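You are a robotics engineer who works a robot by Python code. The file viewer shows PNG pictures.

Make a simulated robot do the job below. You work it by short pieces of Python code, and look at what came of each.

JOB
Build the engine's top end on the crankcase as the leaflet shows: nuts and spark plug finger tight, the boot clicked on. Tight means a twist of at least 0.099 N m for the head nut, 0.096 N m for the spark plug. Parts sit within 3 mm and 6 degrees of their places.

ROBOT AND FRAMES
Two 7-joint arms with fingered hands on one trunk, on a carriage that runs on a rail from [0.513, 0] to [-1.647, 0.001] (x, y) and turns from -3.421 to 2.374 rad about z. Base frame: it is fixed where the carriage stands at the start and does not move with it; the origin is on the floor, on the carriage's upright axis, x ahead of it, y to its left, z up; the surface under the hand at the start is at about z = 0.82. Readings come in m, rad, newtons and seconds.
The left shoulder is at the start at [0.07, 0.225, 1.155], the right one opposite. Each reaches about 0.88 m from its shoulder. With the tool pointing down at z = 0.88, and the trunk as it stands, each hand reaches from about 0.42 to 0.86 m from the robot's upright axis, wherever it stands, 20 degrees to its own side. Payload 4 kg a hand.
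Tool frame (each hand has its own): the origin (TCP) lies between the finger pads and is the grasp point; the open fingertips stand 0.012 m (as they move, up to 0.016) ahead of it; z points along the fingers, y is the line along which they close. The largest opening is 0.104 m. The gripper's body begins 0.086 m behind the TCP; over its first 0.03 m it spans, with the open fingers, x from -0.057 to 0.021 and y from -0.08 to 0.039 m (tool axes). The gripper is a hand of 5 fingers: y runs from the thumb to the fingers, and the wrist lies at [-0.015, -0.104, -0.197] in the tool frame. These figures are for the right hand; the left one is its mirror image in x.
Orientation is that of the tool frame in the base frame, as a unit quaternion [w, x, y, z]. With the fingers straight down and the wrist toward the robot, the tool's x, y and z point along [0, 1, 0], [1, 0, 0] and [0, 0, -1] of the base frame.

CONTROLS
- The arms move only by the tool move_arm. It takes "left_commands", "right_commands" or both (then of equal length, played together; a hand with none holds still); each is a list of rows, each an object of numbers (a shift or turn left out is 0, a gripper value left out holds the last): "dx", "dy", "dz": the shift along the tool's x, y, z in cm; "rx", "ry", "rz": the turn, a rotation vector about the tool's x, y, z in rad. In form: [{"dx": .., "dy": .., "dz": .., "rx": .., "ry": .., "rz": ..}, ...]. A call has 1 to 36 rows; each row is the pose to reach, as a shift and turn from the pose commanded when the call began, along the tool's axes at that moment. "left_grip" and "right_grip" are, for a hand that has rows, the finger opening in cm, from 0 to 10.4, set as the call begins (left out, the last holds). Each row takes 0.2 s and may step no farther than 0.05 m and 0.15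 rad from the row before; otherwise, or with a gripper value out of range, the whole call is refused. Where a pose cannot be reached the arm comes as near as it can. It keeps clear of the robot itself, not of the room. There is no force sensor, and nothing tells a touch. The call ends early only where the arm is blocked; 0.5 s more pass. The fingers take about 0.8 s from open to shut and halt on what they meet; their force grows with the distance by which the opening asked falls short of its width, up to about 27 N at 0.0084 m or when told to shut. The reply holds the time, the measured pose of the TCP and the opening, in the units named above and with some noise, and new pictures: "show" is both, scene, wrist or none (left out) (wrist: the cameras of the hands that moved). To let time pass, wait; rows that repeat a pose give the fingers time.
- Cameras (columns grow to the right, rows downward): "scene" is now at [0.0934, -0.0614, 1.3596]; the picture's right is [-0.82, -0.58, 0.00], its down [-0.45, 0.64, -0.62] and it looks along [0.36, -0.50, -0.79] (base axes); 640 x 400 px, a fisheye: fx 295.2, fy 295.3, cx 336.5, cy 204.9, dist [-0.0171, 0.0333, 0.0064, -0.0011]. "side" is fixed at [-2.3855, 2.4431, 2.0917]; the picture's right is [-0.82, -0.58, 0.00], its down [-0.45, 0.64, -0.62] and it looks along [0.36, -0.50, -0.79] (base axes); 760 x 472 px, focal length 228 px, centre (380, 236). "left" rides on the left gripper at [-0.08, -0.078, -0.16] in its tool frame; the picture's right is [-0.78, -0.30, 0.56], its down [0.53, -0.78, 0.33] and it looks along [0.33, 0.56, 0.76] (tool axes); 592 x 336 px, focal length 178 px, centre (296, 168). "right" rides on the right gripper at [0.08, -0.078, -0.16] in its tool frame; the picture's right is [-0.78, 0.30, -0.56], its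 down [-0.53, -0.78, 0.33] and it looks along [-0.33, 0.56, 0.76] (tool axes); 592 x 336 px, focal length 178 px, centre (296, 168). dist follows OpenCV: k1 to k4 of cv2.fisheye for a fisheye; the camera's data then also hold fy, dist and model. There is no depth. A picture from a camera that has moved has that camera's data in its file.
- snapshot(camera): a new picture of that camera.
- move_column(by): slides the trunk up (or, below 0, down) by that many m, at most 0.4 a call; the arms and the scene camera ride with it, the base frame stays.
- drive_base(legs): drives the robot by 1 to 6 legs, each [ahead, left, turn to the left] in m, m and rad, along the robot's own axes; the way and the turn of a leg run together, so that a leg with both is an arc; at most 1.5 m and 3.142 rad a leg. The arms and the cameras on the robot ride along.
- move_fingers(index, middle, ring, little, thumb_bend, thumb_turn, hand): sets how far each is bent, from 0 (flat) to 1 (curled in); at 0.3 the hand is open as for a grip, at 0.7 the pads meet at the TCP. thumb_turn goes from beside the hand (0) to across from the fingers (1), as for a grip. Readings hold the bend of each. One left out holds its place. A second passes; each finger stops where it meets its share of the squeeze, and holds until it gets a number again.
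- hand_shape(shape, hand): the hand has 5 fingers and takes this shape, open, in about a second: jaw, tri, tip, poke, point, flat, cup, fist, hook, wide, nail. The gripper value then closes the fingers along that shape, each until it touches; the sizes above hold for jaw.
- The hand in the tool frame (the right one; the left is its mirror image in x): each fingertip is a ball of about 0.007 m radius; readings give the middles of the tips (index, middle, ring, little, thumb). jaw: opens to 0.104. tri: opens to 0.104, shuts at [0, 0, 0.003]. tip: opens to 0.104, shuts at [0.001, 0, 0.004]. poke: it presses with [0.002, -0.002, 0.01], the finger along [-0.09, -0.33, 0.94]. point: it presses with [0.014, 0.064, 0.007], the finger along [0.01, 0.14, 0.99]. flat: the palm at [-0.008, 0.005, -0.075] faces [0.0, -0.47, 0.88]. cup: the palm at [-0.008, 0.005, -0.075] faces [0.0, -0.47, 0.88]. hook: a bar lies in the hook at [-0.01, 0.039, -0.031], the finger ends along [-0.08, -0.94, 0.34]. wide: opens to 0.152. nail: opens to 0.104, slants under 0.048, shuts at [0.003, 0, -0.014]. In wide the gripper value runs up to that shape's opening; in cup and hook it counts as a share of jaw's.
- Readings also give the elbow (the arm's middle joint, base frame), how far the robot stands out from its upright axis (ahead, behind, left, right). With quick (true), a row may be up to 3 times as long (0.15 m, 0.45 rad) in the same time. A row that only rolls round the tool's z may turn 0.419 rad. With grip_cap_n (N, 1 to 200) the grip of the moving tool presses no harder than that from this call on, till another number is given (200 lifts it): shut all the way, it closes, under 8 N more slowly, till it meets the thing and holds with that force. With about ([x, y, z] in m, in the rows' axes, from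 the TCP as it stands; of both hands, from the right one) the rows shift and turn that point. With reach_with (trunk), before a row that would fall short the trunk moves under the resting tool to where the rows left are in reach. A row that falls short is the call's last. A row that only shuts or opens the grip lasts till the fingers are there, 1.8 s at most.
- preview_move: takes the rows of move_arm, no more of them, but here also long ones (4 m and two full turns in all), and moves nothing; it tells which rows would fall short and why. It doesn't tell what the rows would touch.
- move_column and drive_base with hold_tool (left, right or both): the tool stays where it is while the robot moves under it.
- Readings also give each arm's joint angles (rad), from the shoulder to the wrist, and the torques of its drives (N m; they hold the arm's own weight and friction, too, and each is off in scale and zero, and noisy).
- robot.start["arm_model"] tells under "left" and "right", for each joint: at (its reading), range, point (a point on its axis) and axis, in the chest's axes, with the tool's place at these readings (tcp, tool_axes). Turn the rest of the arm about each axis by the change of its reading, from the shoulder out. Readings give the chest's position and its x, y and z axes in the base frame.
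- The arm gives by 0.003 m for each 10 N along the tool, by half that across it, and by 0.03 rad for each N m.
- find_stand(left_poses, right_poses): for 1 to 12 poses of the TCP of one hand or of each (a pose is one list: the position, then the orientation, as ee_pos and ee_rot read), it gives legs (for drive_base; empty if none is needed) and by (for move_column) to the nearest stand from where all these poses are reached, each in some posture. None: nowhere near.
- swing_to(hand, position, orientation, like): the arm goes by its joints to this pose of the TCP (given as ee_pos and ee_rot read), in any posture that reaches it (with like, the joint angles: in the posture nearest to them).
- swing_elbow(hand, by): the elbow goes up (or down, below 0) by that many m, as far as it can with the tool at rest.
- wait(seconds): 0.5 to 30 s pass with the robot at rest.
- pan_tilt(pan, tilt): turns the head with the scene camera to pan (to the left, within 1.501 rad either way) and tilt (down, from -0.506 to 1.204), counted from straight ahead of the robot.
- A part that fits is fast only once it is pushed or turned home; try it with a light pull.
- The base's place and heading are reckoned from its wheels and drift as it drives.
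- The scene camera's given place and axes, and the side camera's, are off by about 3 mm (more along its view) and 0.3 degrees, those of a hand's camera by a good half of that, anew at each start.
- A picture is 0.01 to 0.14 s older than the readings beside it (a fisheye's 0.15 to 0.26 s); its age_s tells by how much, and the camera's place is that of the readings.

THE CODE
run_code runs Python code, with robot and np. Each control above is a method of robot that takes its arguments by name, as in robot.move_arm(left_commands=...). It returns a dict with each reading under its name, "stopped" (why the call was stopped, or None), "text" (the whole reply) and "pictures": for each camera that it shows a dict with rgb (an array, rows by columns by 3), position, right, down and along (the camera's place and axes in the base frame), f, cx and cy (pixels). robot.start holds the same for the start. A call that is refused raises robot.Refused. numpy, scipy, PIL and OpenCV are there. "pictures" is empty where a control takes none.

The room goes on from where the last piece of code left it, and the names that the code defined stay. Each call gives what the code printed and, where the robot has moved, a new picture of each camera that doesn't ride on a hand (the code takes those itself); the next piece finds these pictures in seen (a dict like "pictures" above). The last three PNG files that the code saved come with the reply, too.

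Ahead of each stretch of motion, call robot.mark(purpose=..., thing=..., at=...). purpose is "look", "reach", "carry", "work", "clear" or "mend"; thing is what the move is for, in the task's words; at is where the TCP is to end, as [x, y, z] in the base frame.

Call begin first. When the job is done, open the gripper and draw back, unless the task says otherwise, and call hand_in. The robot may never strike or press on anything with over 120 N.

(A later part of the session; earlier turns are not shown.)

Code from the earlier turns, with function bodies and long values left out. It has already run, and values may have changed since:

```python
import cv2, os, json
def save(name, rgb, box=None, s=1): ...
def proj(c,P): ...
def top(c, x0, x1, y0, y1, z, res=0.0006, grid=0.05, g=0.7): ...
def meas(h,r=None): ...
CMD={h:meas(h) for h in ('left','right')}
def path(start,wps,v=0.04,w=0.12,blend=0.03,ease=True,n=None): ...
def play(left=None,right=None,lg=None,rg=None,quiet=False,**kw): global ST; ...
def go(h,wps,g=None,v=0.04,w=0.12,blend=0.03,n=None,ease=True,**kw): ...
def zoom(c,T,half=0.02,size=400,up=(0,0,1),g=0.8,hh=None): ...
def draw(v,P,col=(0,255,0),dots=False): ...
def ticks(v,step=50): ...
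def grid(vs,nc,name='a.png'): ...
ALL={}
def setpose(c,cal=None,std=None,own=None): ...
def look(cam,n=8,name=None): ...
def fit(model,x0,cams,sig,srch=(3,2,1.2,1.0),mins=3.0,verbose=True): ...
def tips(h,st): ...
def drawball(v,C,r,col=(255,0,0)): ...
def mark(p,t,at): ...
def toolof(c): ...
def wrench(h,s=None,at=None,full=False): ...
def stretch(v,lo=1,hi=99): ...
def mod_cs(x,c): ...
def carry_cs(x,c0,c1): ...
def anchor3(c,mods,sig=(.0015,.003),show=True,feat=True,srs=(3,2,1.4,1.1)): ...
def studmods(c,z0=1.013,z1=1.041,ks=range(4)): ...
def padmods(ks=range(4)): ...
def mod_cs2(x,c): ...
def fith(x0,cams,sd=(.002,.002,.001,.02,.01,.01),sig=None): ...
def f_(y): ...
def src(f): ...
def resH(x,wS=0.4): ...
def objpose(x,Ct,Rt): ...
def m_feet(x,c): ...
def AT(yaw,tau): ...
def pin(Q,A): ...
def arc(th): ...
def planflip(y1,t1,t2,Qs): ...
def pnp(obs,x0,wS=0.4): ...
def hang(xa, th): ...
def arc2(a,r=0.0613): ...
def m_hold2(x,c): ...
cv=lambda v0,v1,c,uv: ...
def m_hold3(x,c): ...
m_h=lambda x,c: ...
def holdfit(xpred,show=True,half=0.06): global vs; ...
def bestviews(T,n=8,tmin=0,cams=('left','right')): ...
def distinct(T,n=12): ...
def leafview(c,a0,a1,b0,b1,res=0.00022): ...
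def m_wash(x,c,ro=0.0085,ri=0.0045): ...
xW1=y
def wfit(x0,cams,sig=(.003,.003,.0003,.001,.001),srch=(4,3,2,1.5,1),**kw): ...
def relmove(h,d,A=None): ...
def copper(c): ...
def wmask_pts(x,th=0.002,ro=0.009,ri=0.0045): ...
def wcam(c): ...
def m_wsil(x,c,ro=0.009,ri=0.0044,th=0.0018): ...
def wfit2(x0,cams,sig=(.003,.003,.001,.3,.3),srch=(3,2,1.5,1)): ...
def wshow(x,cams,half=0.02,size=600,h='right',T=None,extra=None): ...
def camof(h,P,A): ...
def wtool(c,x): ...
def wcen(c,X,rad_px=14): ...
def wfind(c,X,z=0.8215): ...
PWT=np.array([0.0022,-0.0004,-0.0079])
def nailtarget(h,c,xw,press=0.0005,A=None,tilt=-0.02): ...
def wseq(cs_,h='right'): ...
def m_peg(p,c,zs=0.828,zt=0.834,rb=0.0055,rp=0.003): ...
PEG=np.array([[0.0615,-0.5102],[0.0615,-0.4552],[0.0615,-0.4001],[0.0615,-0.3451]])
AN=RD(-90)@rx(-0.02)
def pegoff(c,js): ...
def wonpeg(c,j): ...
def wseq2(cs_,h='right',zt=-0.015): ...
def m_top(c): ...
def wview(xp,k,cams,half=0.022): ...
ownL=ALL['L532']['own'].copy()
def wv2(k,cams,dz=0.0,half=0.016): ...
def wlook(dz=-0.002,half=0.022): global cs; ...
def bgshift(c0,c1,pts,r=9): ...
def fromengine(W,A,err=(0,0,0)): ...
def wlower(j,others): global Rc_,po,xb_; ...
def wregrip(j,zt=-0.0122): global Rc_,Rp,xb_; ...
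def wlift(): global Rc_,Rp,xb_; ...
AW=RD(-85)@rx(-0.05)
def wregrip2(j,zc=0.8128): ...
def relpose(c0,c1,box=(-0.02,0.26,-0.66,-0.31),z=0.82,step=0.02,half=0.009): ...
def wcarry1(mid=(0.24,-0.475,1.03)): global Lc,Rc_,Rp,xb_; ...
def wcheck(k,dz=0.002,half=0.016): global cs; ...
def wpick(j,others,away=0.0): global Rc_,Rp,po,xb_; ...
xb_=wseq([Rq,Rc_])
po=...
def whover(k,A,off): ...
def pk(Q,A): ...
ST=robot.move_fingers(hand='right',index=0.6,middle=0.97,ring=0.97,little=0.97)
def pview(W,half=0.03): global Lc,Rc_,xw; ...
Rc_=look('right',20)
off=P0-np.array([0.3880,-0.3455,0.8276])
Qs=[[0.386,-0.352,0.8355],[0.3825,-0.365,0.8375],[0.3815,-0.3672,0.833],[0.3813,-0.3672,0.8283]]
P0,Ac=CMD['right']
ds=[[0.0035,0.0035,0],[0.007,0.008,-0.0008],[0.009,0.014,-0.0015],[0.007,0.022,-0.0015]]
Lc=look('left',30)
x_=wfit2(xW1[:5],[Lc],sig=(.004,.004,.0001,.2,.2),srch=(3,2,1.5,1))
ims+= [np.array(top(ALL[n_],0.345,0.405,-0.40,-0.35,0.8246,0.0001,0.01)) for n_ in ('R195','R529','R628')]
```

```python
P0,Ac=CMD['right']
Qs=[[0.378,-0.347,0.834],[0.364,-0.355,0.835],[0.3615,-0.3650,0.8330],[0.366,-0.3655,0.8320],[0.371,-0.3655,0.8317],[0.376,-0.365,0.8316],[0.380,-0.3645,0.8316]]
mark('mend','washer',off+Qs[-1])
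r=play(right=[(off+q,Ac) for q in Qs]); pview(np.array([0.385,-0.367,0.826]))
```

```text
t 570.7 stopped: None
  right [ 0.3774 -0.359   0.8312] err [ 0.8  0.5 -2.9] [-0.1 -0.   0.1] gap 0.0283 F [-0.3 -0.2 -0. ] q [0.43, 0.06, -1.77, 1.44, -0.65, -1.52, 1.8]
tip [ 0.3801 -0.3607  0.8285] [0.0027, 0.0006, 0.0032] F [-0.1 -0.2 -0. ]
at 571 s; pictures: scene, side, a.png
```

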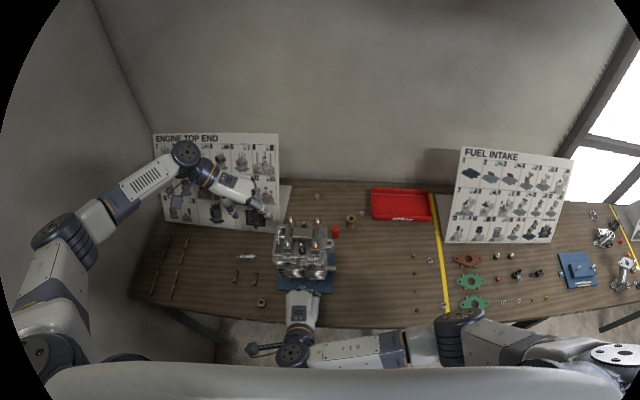

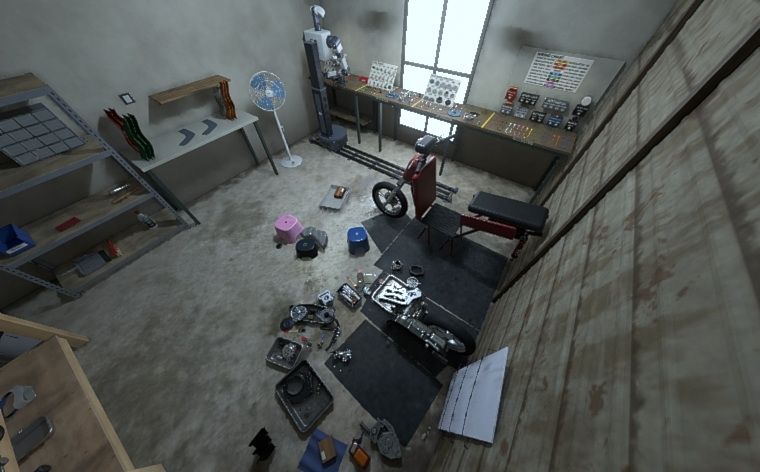

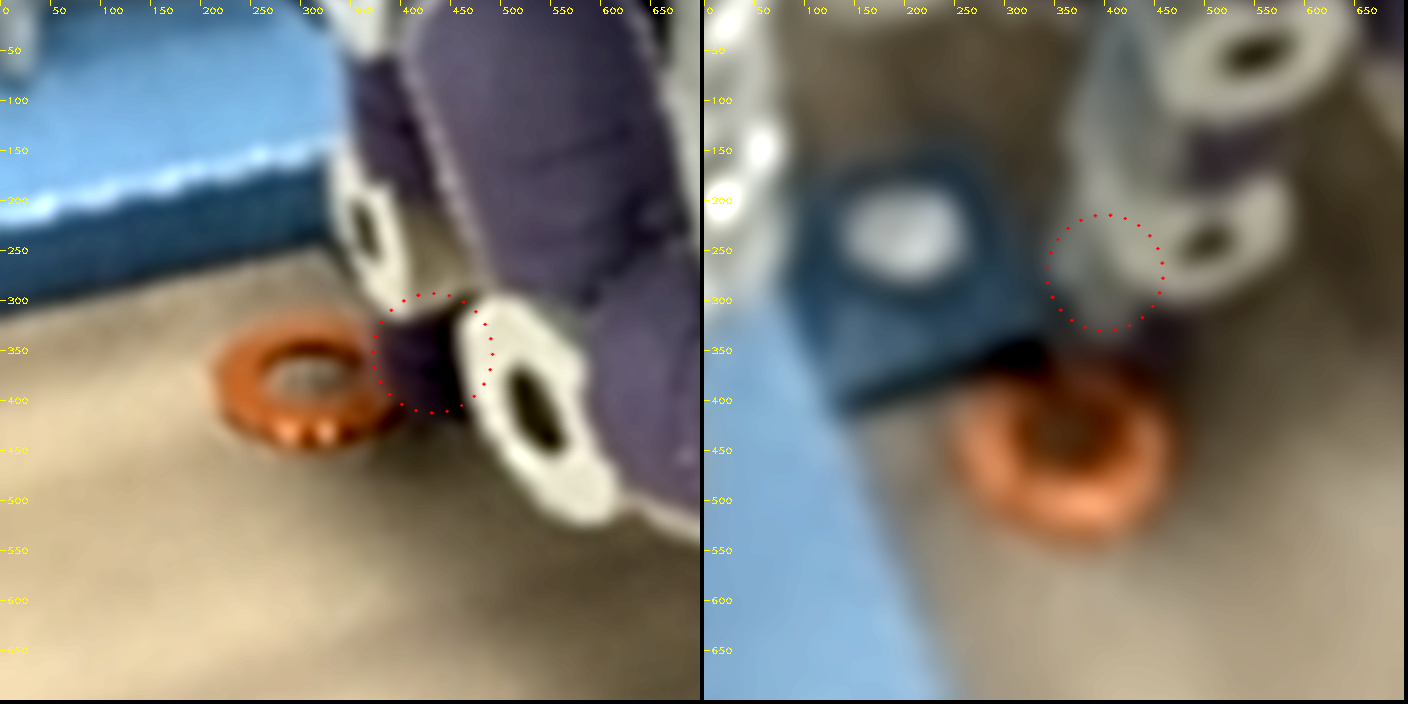

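```python
xw=wfind(Rc_,np.array([0.390,-0.366,0.8215])); print(xw); xl=wfit2(xw,[Lc],sig=(.003,.003,.0001,.001,.001),srch=(2,1.5,1)); print(xl)
P0,Ac=CMD['right']; Pm,Am=toolof(Rc_); tp=Pm+Am@np.array([0.0032,0.002,0.0036]); print(tp)
d=np.r_[xw[:2]-tp[:2],0]; zc=(off+[0,0,0.8276])[2]
Pw=np.r_[(P0+d)[:2],zc]; print(Pw-off)
pr=[(P0+0.3*d+[0,0,0.003],Ac),(Pw+[0,0,0.005],Ac),(Pw,Ac),(Pw+[0,0.003,0],Ac),(Pw+[0,0.011,0],Ac),(Pw+[-0.003,0.021,0],Ac)]
mark('carry','washer',pr[-1][0])
r=play(right=pr); pview(tips('right',ST)[0]-[0,0,0.004])
```

```text
fit [('R641', 41, 0.22)]
[ 0.387  -0.3697  0.8215  0.0001 -0.    ]
  fit [('L642', 36, 0.21)]
[ 0.3907 -0.3693  0.8215  0.0001  0.    ]
[ 0.3796 -0.3613  0.8297]
[ 0.3874 -0.3729  0.8276]
t 572.3 stopped: None
  right [ 0.3829 -0.3457  0.8298] err [ 1.9  1.1 -0.3] [-0.1 -0.2  0.1] gap 0.029 F [-1.   1.  -2.1] q [0.41, 0.04, -1.78, 1.43, -0.67, -1.53, 1.8]
tip [ 0.3854 -0.3477  0.8272] [0.0024, 0.0009, 0.0032] F [-0.9  1.  -2.1]
at 572 s; pictures: scene, side, a.png
```

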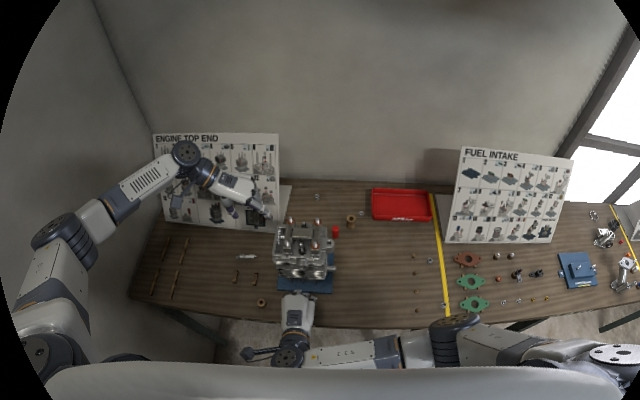

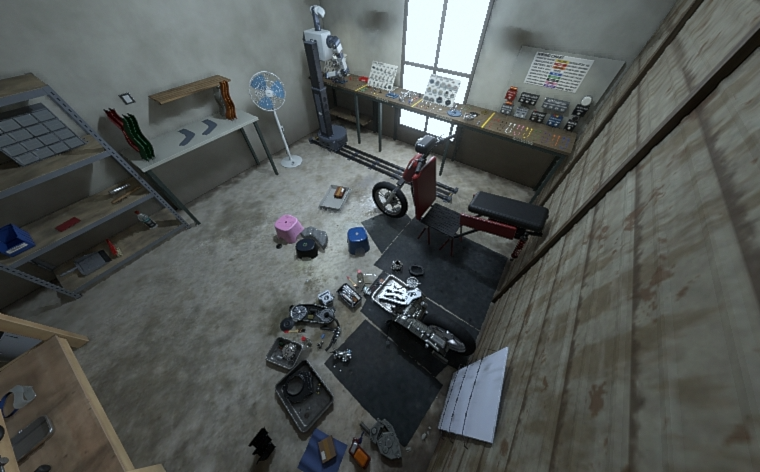

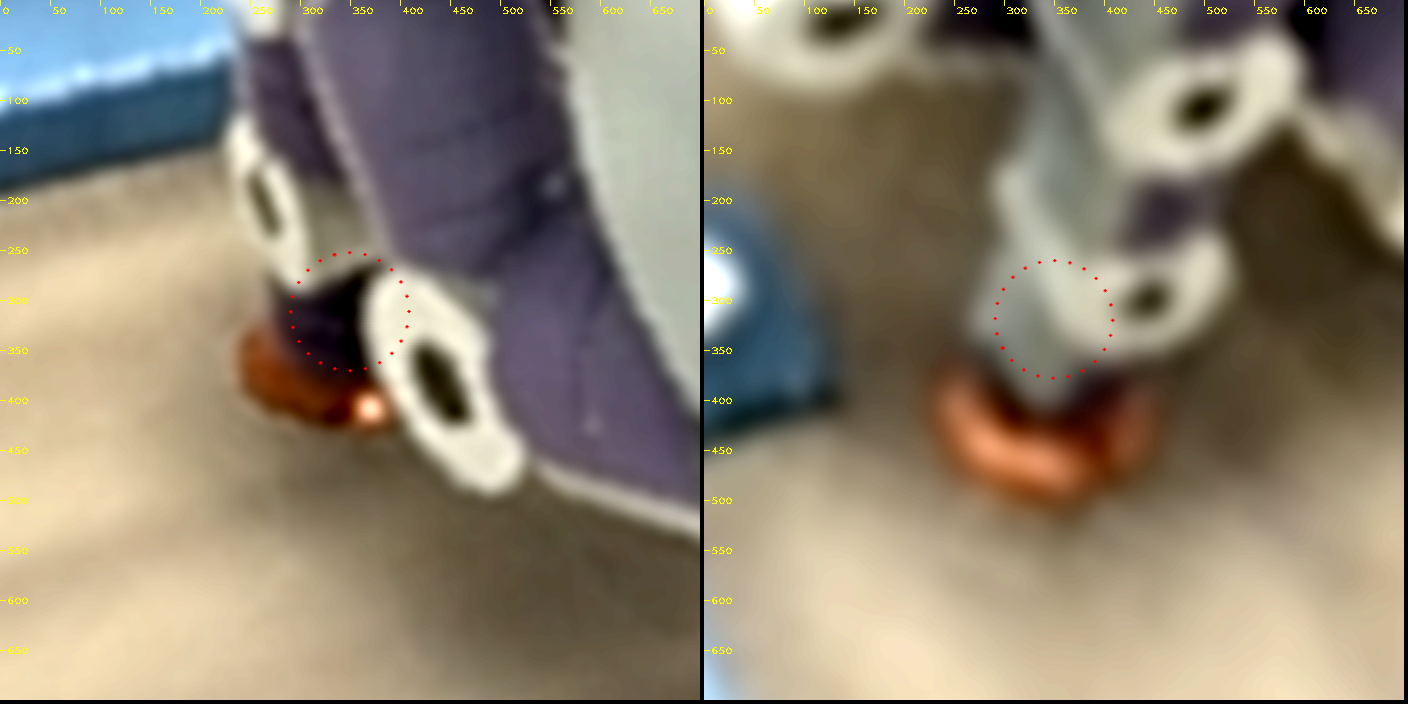

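```python
P0,Ac=CMD['right']; tp=tips('right',ST)[0]
d1=np.r_[np.array([0.27,-0.346])-tp[:2],-0.0004]; d2=np.r_[np.array([0.097,-0.396])-tp[:2],-0.0004]
pr=path(CMD['right'],[(P0+d1,Ac),(P0+d2,Ac)],0.024,0.12,0.03); print(len(pr))
mark('carry','washer',pr[-1][0])
r=play(right=pr)
Rc_=look('right',6); tp=tips('right',ST)[0]; print(tp,wrench('right'))
v=stretch(zoom(Rc_,tp-[0,0,0.004],0.05,700),0.5,99.7); drawball(v,tp,0.005); save('a.png',v['rgb'])
```

```text
14
t 575.5 stopped: None
  right [ 0.0945 -0.3945  0.8295] err [ 1.9  0.6 -0.2] [-0.2 -0.2  0.1] gap 0.029 F [-1.4 -0.7 -6.5] q [0.56, 0.81, -1.87, 1.82, -0.78, -1.26, 2.08]
[ 0.0973 -0.3973  0.8272] [-1.4048 -0.7289 -6.4969]
at 576 s; pictures: scene, side, a.png
```

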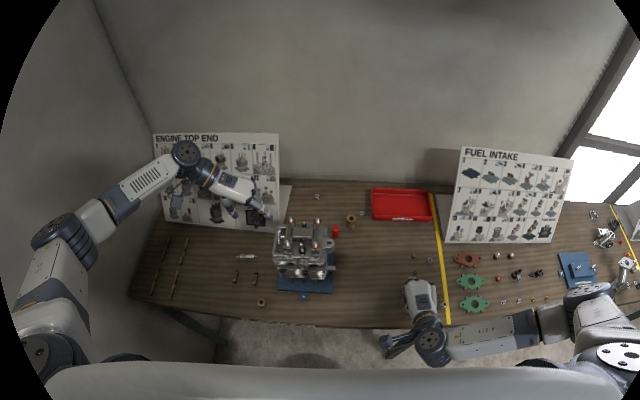

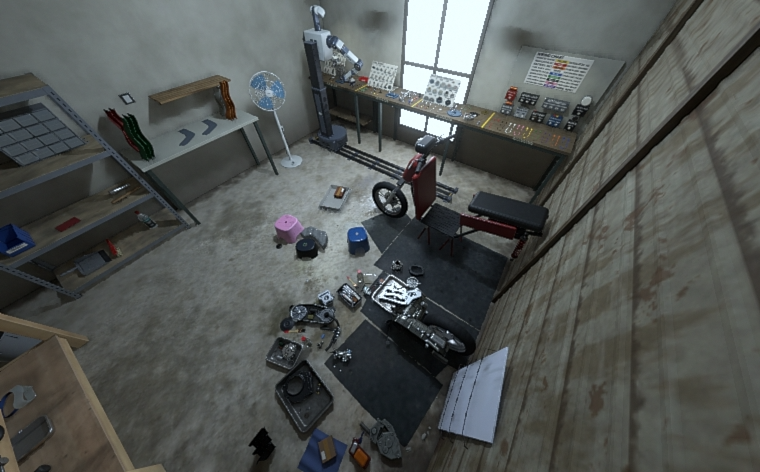

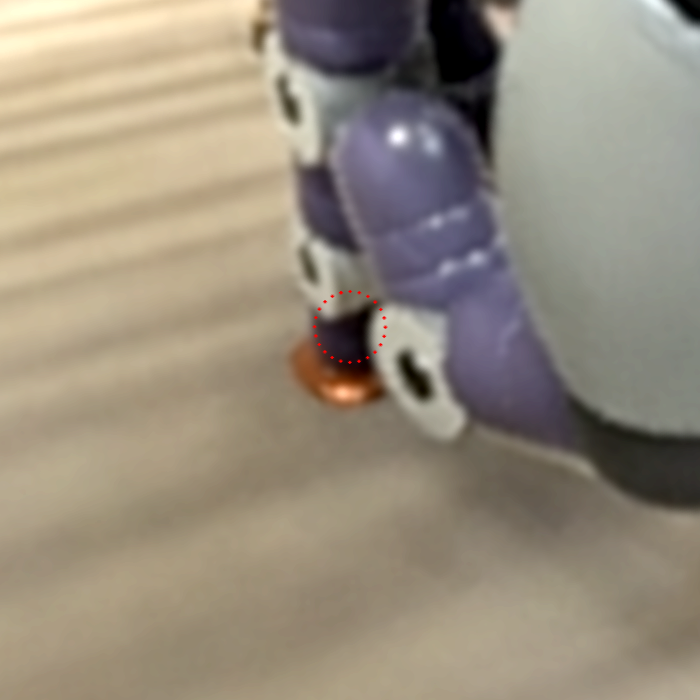

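```python
P0,Ac=CMD['right']; W=np.array([0.097,-0.397,0.8215])
G=W-AN@PWT+[0,0,0.0085]
pr=path(CMD['right'],[(P0+[0,0,0.012],Ac),(G+[0,0,0.045],AN)],0.02,0.12,0.006); print(len(pr))
mark('reach','washer',G)
r=play(right=pr); e1=meas('right')[0]-CMD['right'][0]
ST=robot.hand_shape(shape='nail',hand='right'); print(ST['stopped'],ST['right_fingertips']); e2=meas('right')[0]-CMD['right'][0]
print(e1,e2); CMD['right']=(CMD['right'][0]+(e1+e2)/2,CMD['right'][1])
r=go('right',[(G,AN)],g=2.6,n=5)
Rc_=look('right',6); xw=wfind(Rc_,W); F0r=wrench('right'); print(xw,(wtool(Rc_,xw)*1000).round(1),ST['right_fingertips']); wshow(xw,[Rc_],0.04)
```

```text
6
t 577.3 stopped: None
  right [ 0.096  -0.3973  0.8648] err [ 1.2  0.3 -2.3] [0.1 0.  0.3] gap 0.0286 F [-0.8  0.7  2. ] q [0.77, 0.89, -1.79, 2.03, -0.07, -1.16, 1.76]
None [[0.0008, 0.058, 0.0027], [-0.0083, -0.003, -0.0473], [-0.025, -0.0081, -0.0537], [-0.0364, -0.0079, -0.0607], [0.001, -0.0558, 0.0031]]
[ 0.0012  0.0003 -0.0023] [ 0.0008 -0.     -0.0024]
t 579.8 stopped: None
  right [ 0.0947 -0.3978  0.8205] err [-0.1 -0.2 -1.6] [0.1 0.  0.2] gap 0.0332 F [-0.5  0.9  1.7] q [0.72, 0.84, -1.8, 1.89, -0.14, -1.09, 1.82]
  fit [('R646', 44, 0.13)]
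[ 0.0961 -0.3978  0.8215  0.     -0.    ] [1.7 0.1 0.5] [[0.0018, 0.0227, -0.0139], [-0.0093, -0.0029, -0.0471], [-0.0255, -0.0075, -0.056], [-0.036, -0.0076, -0.0622], [0.0012, -0.0253, -0.0152]]
at 580 s; pictures: scene, side, a.png
```

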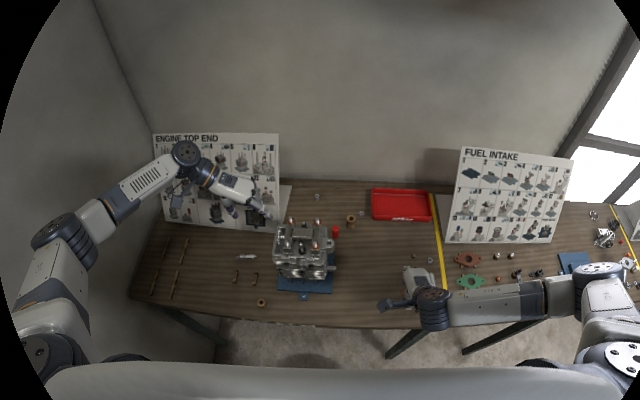

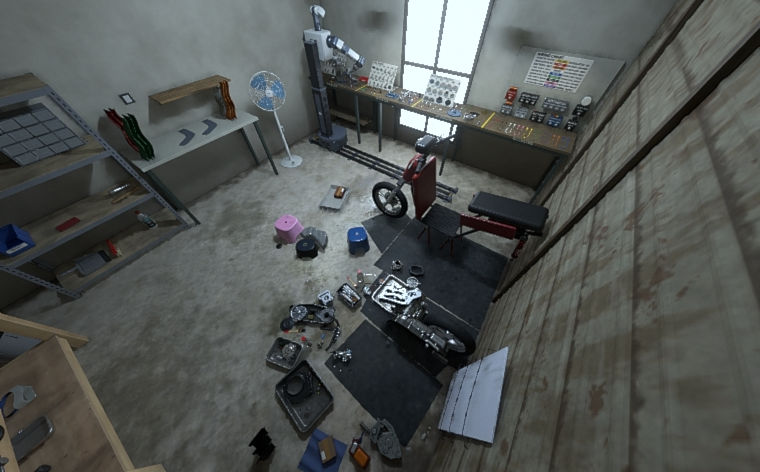

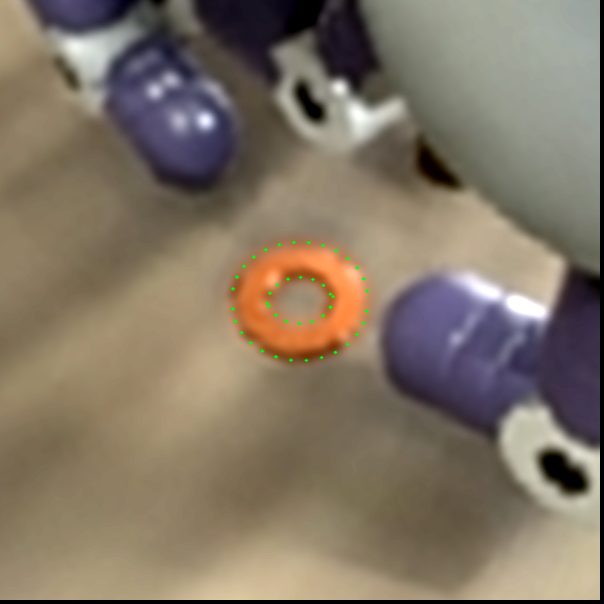

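```python
Rc_=look('right',8); P,A=toolof(Rc_)
v=stretch(zoom(Rc_,P+A@np.array([-0.015,0.005,-0.015]),0.05,900),0.5,99.7); ticks(v,50)
for jj in range(4):
    for z in (0.8206,0.833):
        uv=proj(v,np.r_[PEG[jj],z]); cv2.circle(v['rgb'],(int(uv[0]),int(uv[1])),4,(0,255,0),1)
t=np.array(ST['right_fingertips'])
for q in t[1:4]: drawball(v,P+A@q,0.006)
S=look('scene',8); v2=stretch(zoom(S,P+A@np.array([-0.015,0.005,-0.015]),0.08,900),0.5,99.7)
grid([v,v2],2,'a.png'); vK=v
# earlier picks
for n_,c in ALL.items():
    if c.get('cam')=='right' and 'st' in c and c['st']['t']>500 and c['st']['right_ee_pos'][2]<0.816: print(n_,c['st']['t'],c['st']['right_ee_pos'],c['st']['right_ee_rot'])
```

```text
R527 500.9 [0.0601, -0.4595, 0.815] [0.01, 1.0, 0.003, 0.001]
R564 520.3 [0.0393, -0.4602, 0.8136] [0.009, 1.0, 0.001, 0.001]
R573 532.3 [0.0592, -0.4602, 0.8142] [0.023, 1.0, 0.003, 0.001]
R574 533.7 [0.0588, -0.4593, 0.8123] [0.023, 1.0, 0.003, 0.0]
R590 544.4 [0.0719, -0.4071, 0.8129] [0.009, 0.951, -0.308, -0.002]
R595 548.6 [0.0589, -0.4013, 0.8149] [0.023, 0.951, -0.307, -0.007]
R596 550.5 [0.0584, -0.4026, 0.8129] [0.023, 0.951, -0.307, -0.007]
at 580 s; pictures: a.png
```

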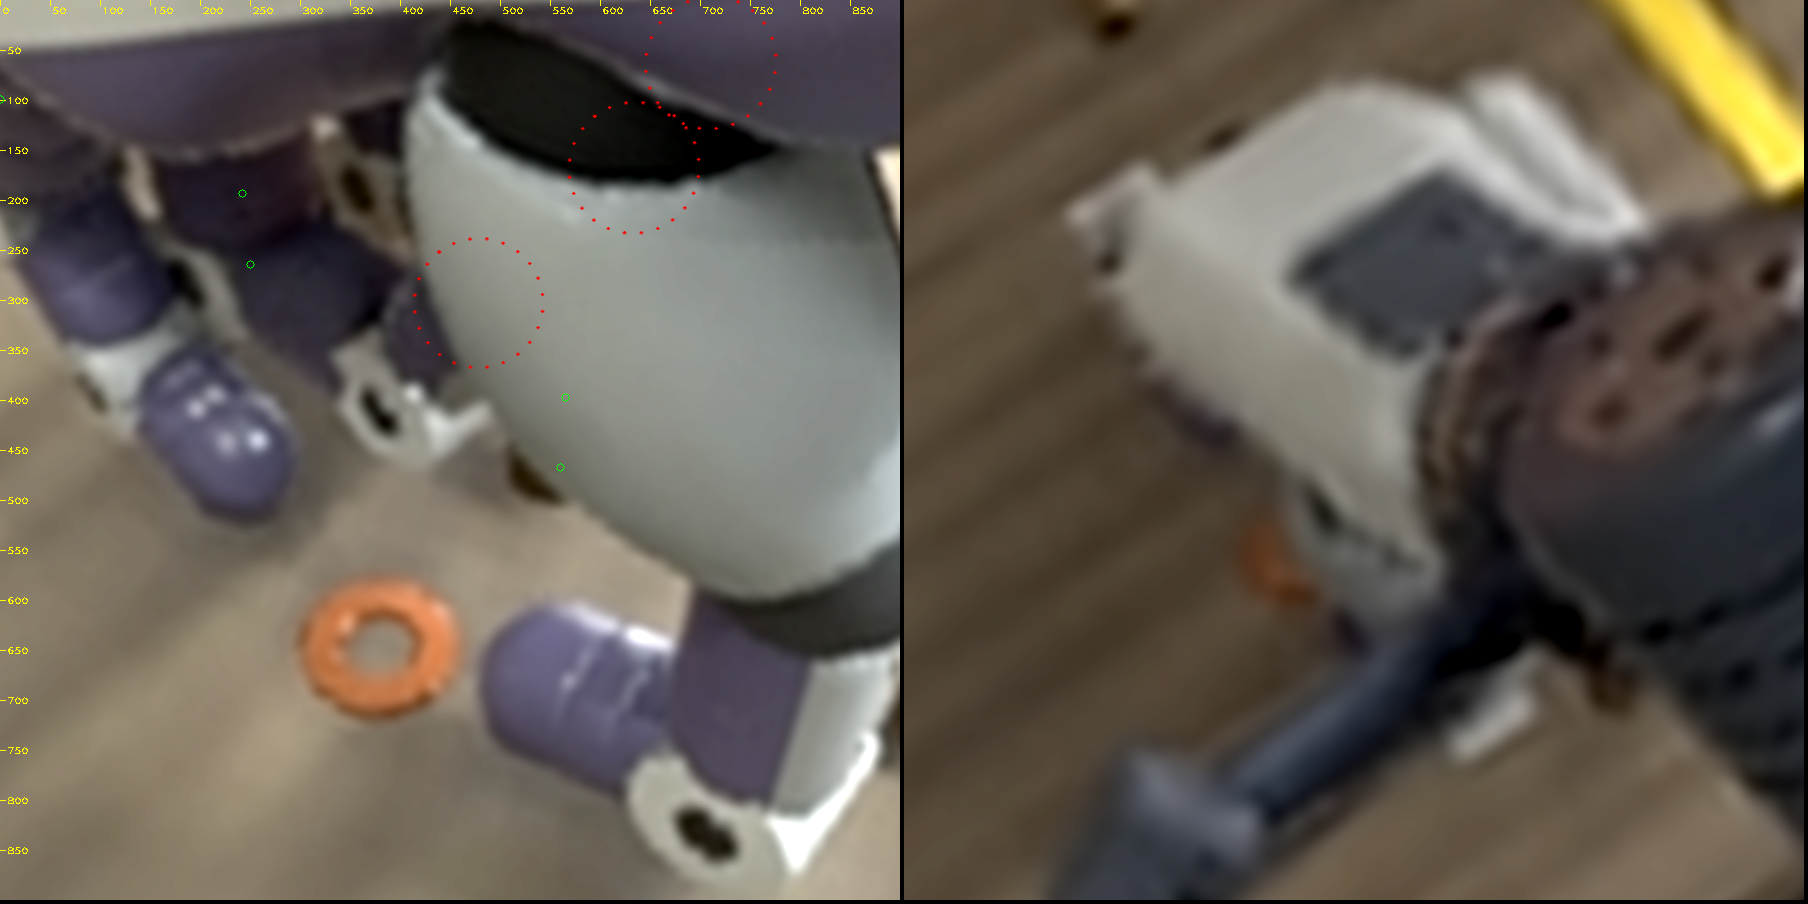

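```python
def onplane_t(v,u,w,xt):
    d=v['along']+(u-v['cx'])/v['f']*v['right']+(w-v['cy'])/v['f']*v['down']; o=A.T@(v['position']-P); d=A.T@d; return o+d*(xt-o[0])/d[0]
for u,w,xt in [(380,415,-0.002),(185,285,-0.003),(358,190,-0.019),(90,390,0.009),(705,832,0.011)]: print((onplane_t(vK,u,w,xt)*1000).round(1))
print(A.T@(np.r_[PEG[2],0.833]-P))
```

```text
[ -2.    3.  -32.9]
[ -3.   32.9 -30.5]
[-19.   22.1 -40. ]
[  9.   36.5 -20.7]
[ 11.  -46.9 -28.6]
[-0.0328  0.0025 -0.011 ]
at 580 s; pictures: none, as the robot has not moved
```

```python
vs=[]
for jj in (0,1,2,3):
    y=fit(lambda x,c:m_peg(x,c,0.828,0.833),PEG[jj],[Rc_],np.array([.002,.002]),srch=(2.5,2,1.5,1),verbose=False); print(jj,((y-PEG[jj])*1000).round(1))
    v=stretch(zoom(Rc_,np.r_[PEG[jj],0.827],0.02,400),0.5,99.7); draw(v,m_peg(y,Rc_,0.828,0.833)[0],dots=True); vs.append(v)
grid(vs,4,'a.png')
```

```text
0 [-2.4 -2.4]
1 [0.  2.5]
2 [ 0.9 -0.6]
3 [ 0.7 -0.6]
at 580 s; pictures: a.png
```

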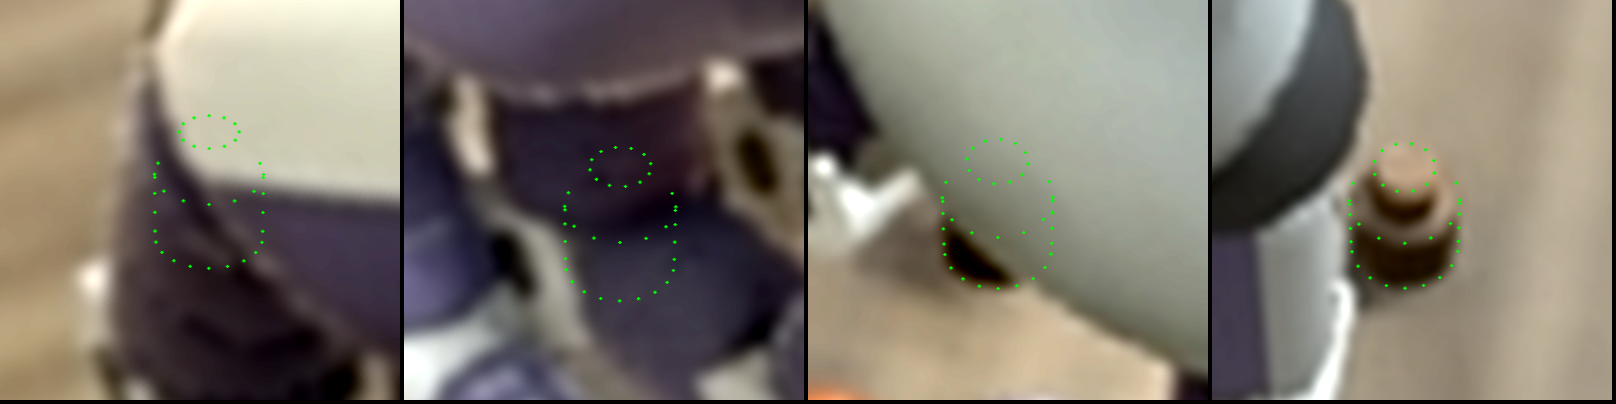

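```python
vs=[]
for n_ in ('R571','R573'):
    c=ALL[n_]; print(n_,c['st']['right_ee_pos'])
    for jj in (0,2):
        y=fit(lambda x,c:m_peg(x,c,0.828,0.833),PEG[jj],[c],np.array([.002,.002]),srch=(2.5,2,1.5,1),verbose=False); print(jj,((y-PEG[jj])*1000).round(1))
        v=stretch(zoom(c,np.r_[PEG[jj],0.827],0.02,300),0.5,99.7); draw(v,m_peg(y,c,0.828,0.833)[0],dots=True); vs.append(v)
grid(vs,4,'a.png')
```

```text
R571 [0.059, -0.459, 0.8287]
0 [-1.1 -0.7]
2 [-1.6 -0. ]
R573 [0.0592, -0.4602, 0.8142]
0 [-0.2  2.5]
2 [1.2 0.8]
at 580 s; pictures: a.png
```

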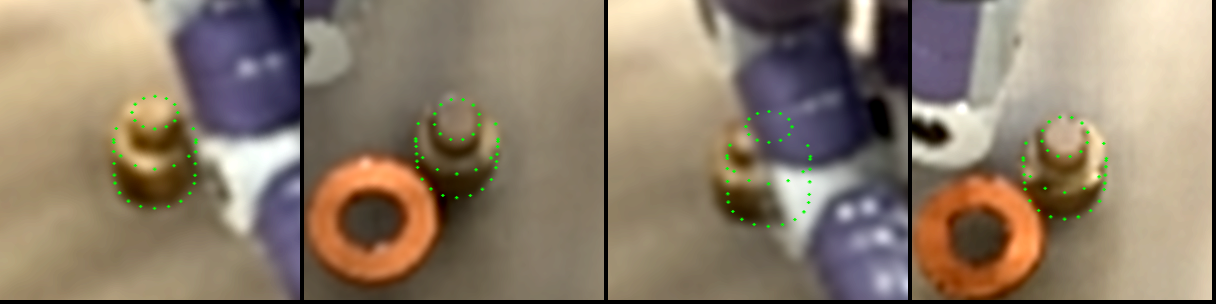

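```python
Rc_=look('right',6); xw=wfind(Rc_,xw[:3]); print((wtool(Rc_,xw)*1000).round(1))
mark('reach','washer',xw[:3]-AN@PWT)
j=2; wpick(2,[3])
```

```text
fit [('R649', 44, 0.11)]
[1.7 0.1 0.5]
  peg offsets [[0.6, -0.6]]
t 580.8 stopped: None
  right [ 0.0938 -0.3983  0.8129] err [-0.  -0.   1.8] [-0.2 -0.1  0.1] gap 0.0269 F [ 0.7 -1.3 -5.2] q [0.7, 0.83, -1.8, 1.86, -0.15, -1.07, 1.83]
[ 1.2152 -2.1916 -6.9057]
t 581.6 stopped: None
  right [ 0.0939 -0.4009  0.8125] err [ 0.1 -2.6  1.4] [-0.2 -0.1  0.1] gap 0.0151 F [-0.5  0.7 -3.6] q [0.7, 0.83, -1.8, 1.86, -0.15, -1.07, 1.83]
   tips [[0.0024, 0.0123, -0.0139], [-0.0091, -0.0038, -0.0462], [-0.0249, -0.0074, -0.0547], [-0.036, -0.0076, -0.0622], [0.0033, -0.0156, -0.0149]]
R650 581.6 [ 1.9 -0.8 -7.9] [0.03 0.01] tips y 0.0123 -0.0156 gap 0.0151
  peg offsets [[-1.2, 0.7]]
t 582.8 stopped: None
  right [ 0.0581 -0.405   0.833 ] err [0.8 0.7 2.4] [0.  0.1 0.2] gap 0.0105 F [-0.3  0.1  1. ] q [0.74, 0.94, -1.81, 1.92, -0.13, -1.01, 1.81]
R650 581.6 [ 1.9 -0.8 -7.9] [0.03 0.01] tips y 0.0123 -0.0156 gap 0.0151
R651 582.8 [ 3.2 -2.7 -8. ] [-0.13 -0.01] tips y 0.0111 -0.0168 gap 0.0105
  peg offsets [[0.9, -0.5]]
washer-peg [-2.1 -0.5] 0.8400114298537004
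at 583 s; pictures: scene, side, a.png
```

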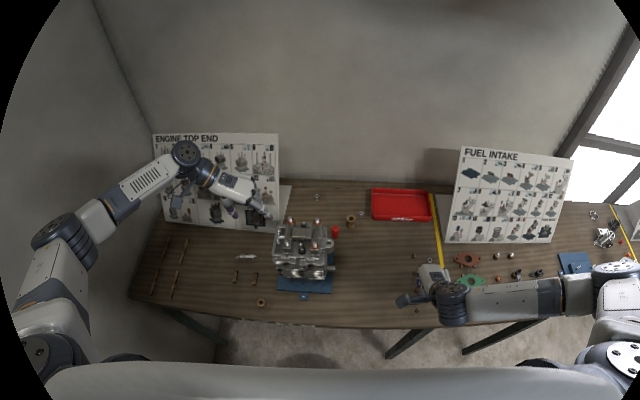

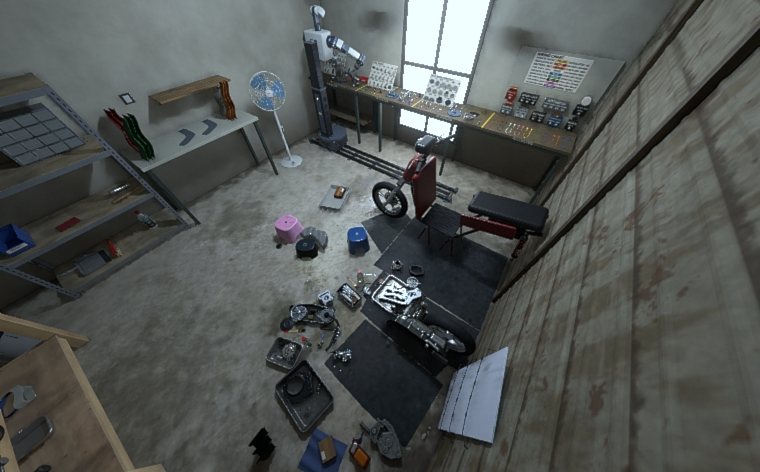

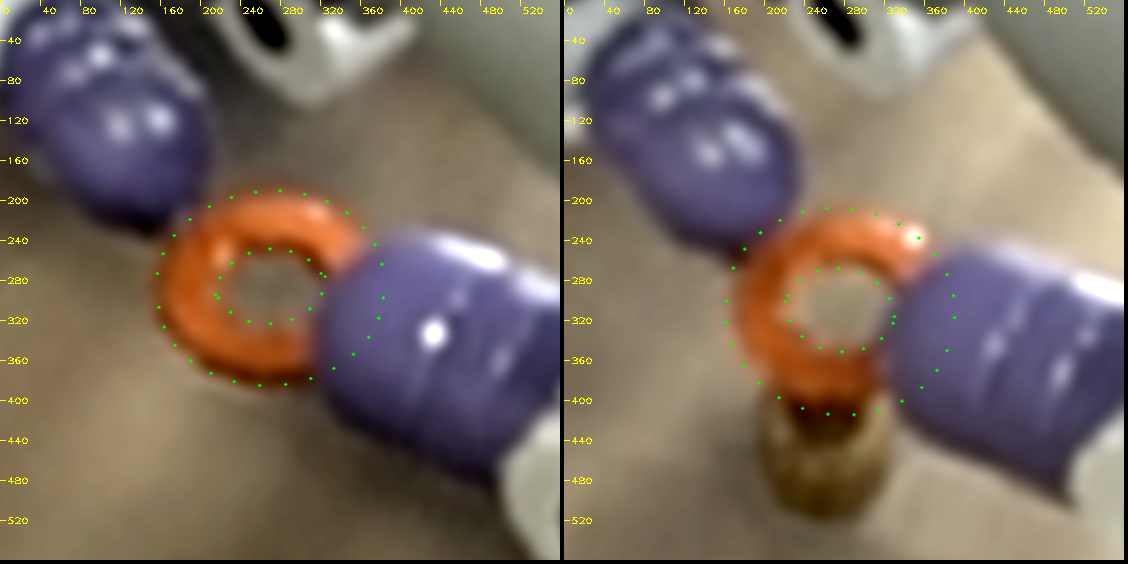

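```python
d=-(xb_[:2]-PEG[2]-po); P0,Ac=CMD['right']
r=play(right=[(P0+np.r_[d,-0.004],Ac),(P0+np.r_[d,0.8297-xb_[2]],Ac)]); Rq=Rc_; Rc_=look('right',6); xb_=wseq([Rq,Rc_])
po=pegoff(Rc_,[3]); print('washer-peg',((xb_[:2]-PEG[2]-po)*1000).round(1),xb_[2])
```

```text
t 583.7 stopped: None
  right [ 0.0589 -0.406   0.822 ] err [-0.5 -0.8  1.7] [-0.1  0.   0.2] gap 0.0105 F [ 0.2 -1.9 -2.6] q [0.73, 0.92, -1.81, 1.88, -0.15, -1.0, 1.82]
R651 582.8 [ 3.2 -2.7 -8. ] [-0.13 -0.01] tips y 0.0111 -0.0168 gap 0.0105
R652 583.7 [ 4.  -3.3 -8. ] [-0.08 -0.04] tips y 0.0095 -0.0169 gap 0.0105
  peg offsets [[-1.3, 0.4]]
washer-peg [ 1.2 -0.3] 0.8300898954162566
at 584 s; pictures: scene, side, a.png
```

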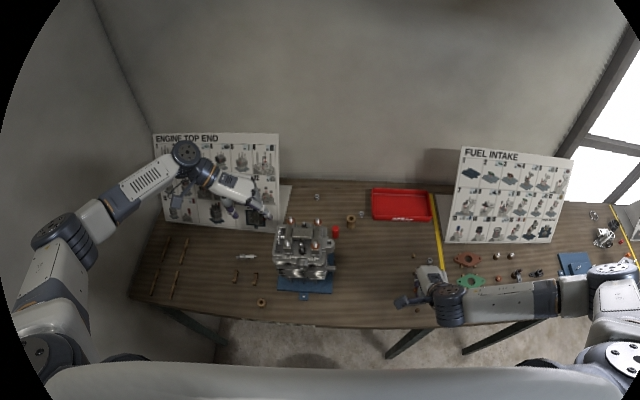

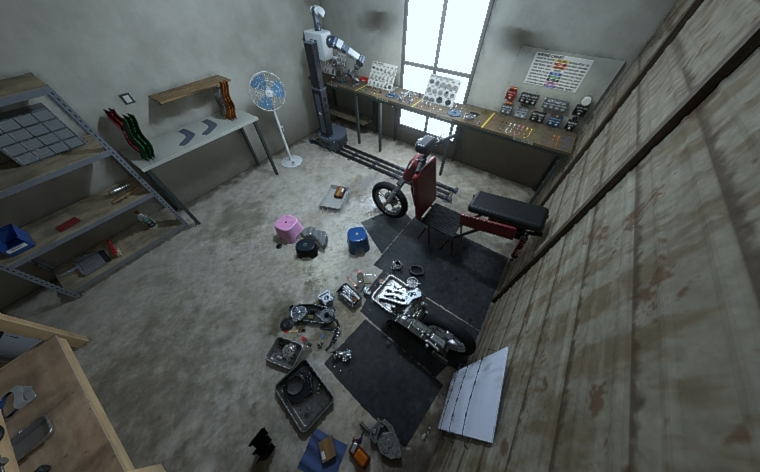

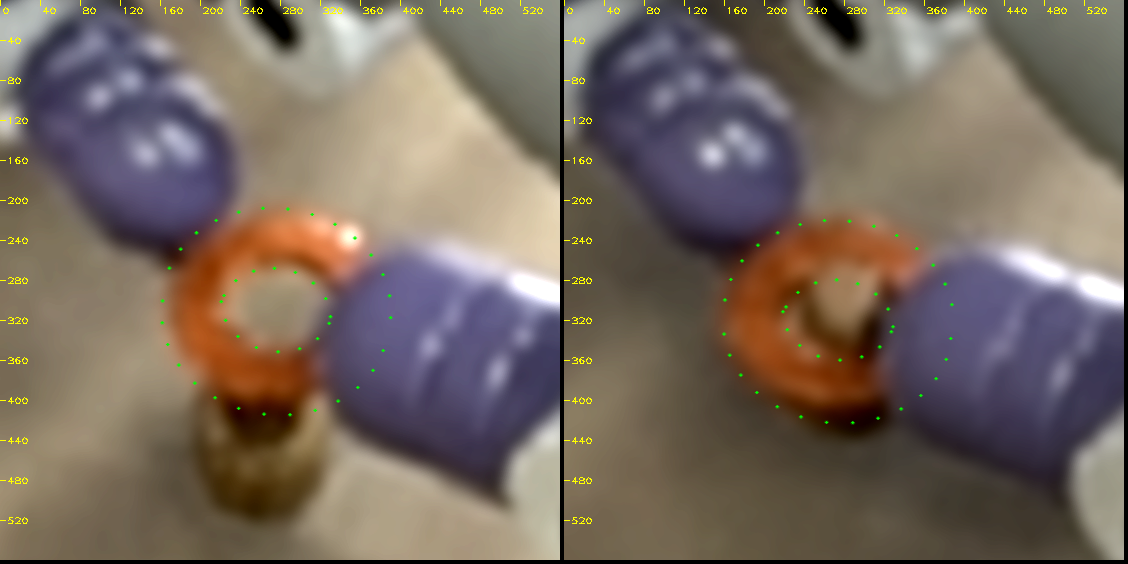

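```python
mark('reach','washer',np.r_[PEG[2],0.813])
Rq=wregrip2(2,0.8126)
```

```text
t 585.1 stopped: None
  right [ 0.06   -0.4044  0.8134] err [0.5 0.7 0.8] [0.  0.  0.2] gap 0.0258 F [0.4 0.3 0.3] q [0.7, 0.9, -1.8, 1.86, -0.21, -1.0, 1.86]
on peg [  2.8  -2.3 -14.8]
at 585 s; pictures: scene, side, a.png
```

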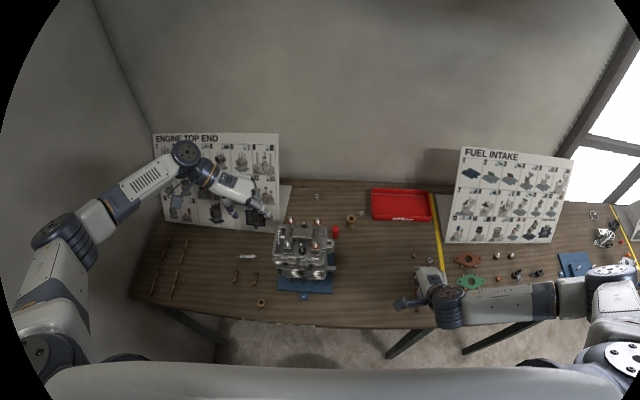

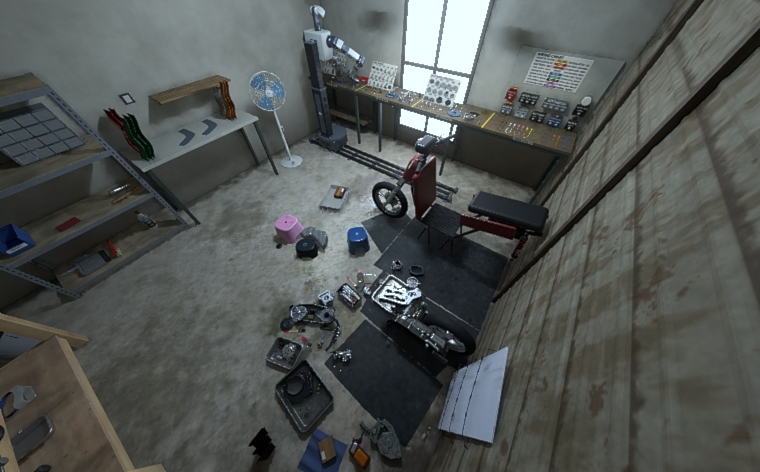

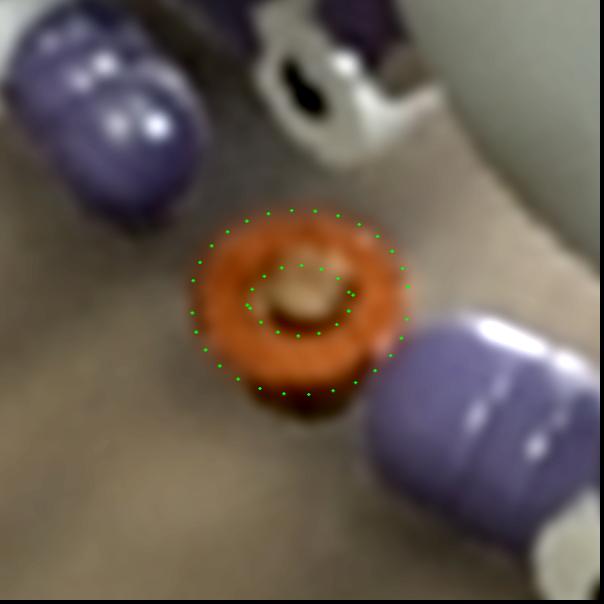

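```python
k=0; wcarry1((0.27,-0.425,1.045))
```

```text
t 586.4 stopped: None
  right [ 0.06   -0.4044  0.8128] err [0.5 0.7 0.2] [0.  0.  0.3] gap 0.0153 F [-0.2 -0.  -0.1] q [0.7, 0.9, -1.8, 1.86, -0.21, -1.0, 1.86]
   tips [[0.0029, 0.0118, -0.0144], [-0.0086, -0.0038, -0.0494], [-0.0245, -0.0071, -0.0575], [-0.0363, -0.0083, -0.0617], [0.0014, -0.0186, -0.0154]]
t 589.3 stopped: None
  right [ 0.2729 -0.4269  1.0457] err [ 2.9 -1.9  0.7] [-0.   0.  -0.2] gap 0.0147 F [ 0.1 -0.3 -0.4] q [1.04, 0.44, -1.57, 2.19, 0.35, -1.71, 1.59]
R654 586.4 [  2.3  -1.  -14.9] [-0.03  0.19] tips [ 0.0029  0.0118 -0.0144] [ 0.0014 -0.0186 -0.0154] gap 0.0153
R655 589.3 [  2.8  -1.8 -14.9] [-0.13 -0.21] tips [ 0.0025  0.0108 -0.0134] [ 0.0019 -0.0176 -0.0146] gap 0.0147
at 589 s; pictures: scene, side, a.png, b.png
```

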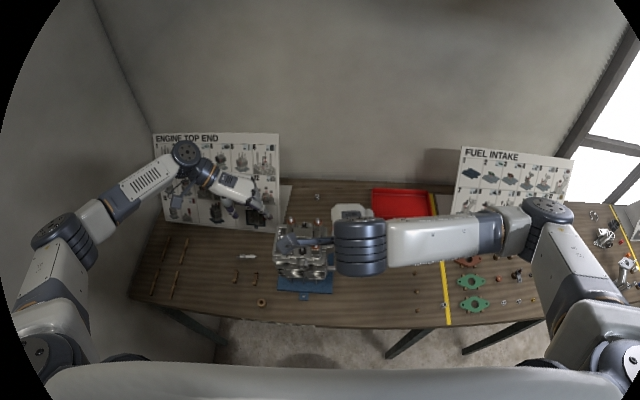

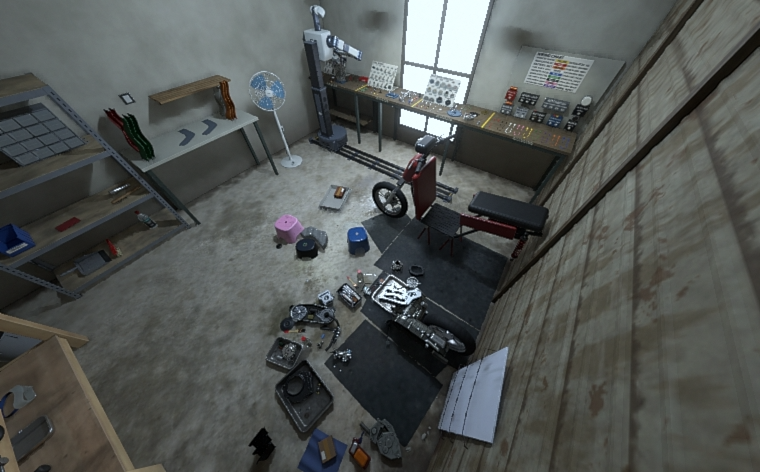

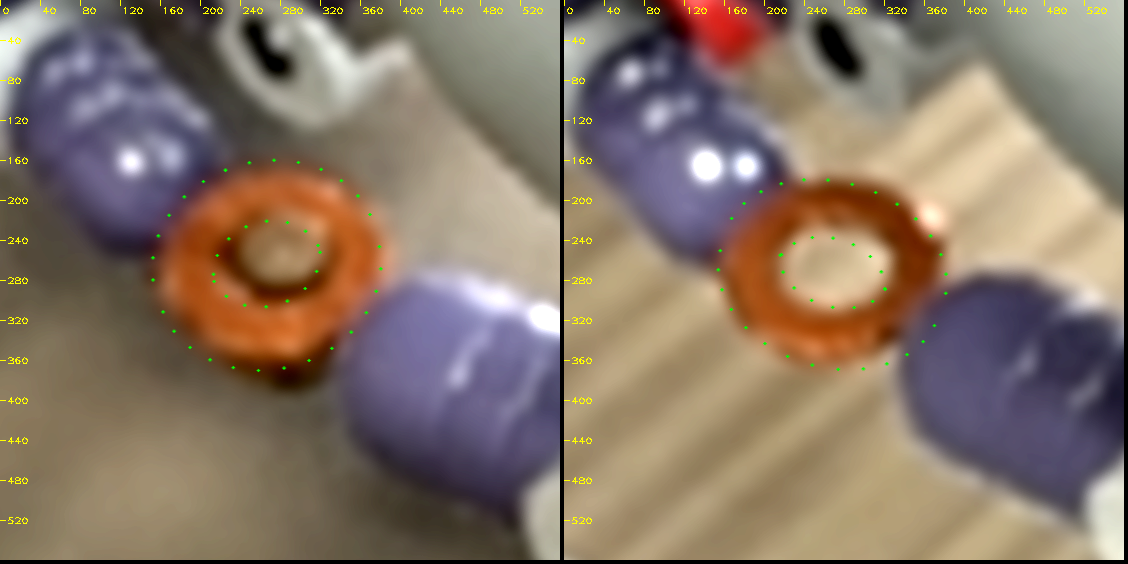

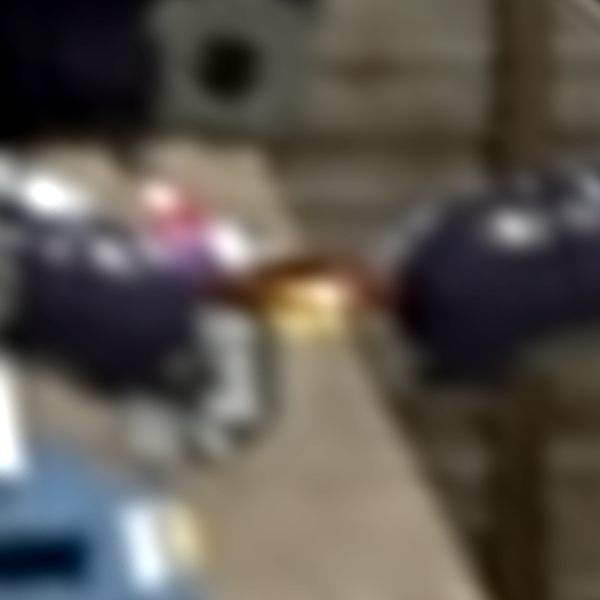

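```python
vs=whover(0,AW,np.array([-0.0035,-0.0022]))
```

```text
6
t 591.0 stopped: None
  right [ 0.384  -0.4208  1.0343] err [0.7 0.9 0.8] [-0.   0.1 -0.2] gap 0.0138 F [ 0.2  0.  -0. ] q [1.03, 0.1, -1.59, 1.9, 0.34, -1.76, 1.63]
[[0.0025, 0.0108, -0.0134], [0.0019, -0.0176, -0.0146]]
right right [-0.8   0.59  0.  ] px/mm 25.0
left right [ 0.12  0.99 -0.  ] px/mm 25.0
at 591 s; pictures: scene, side, a.png
```

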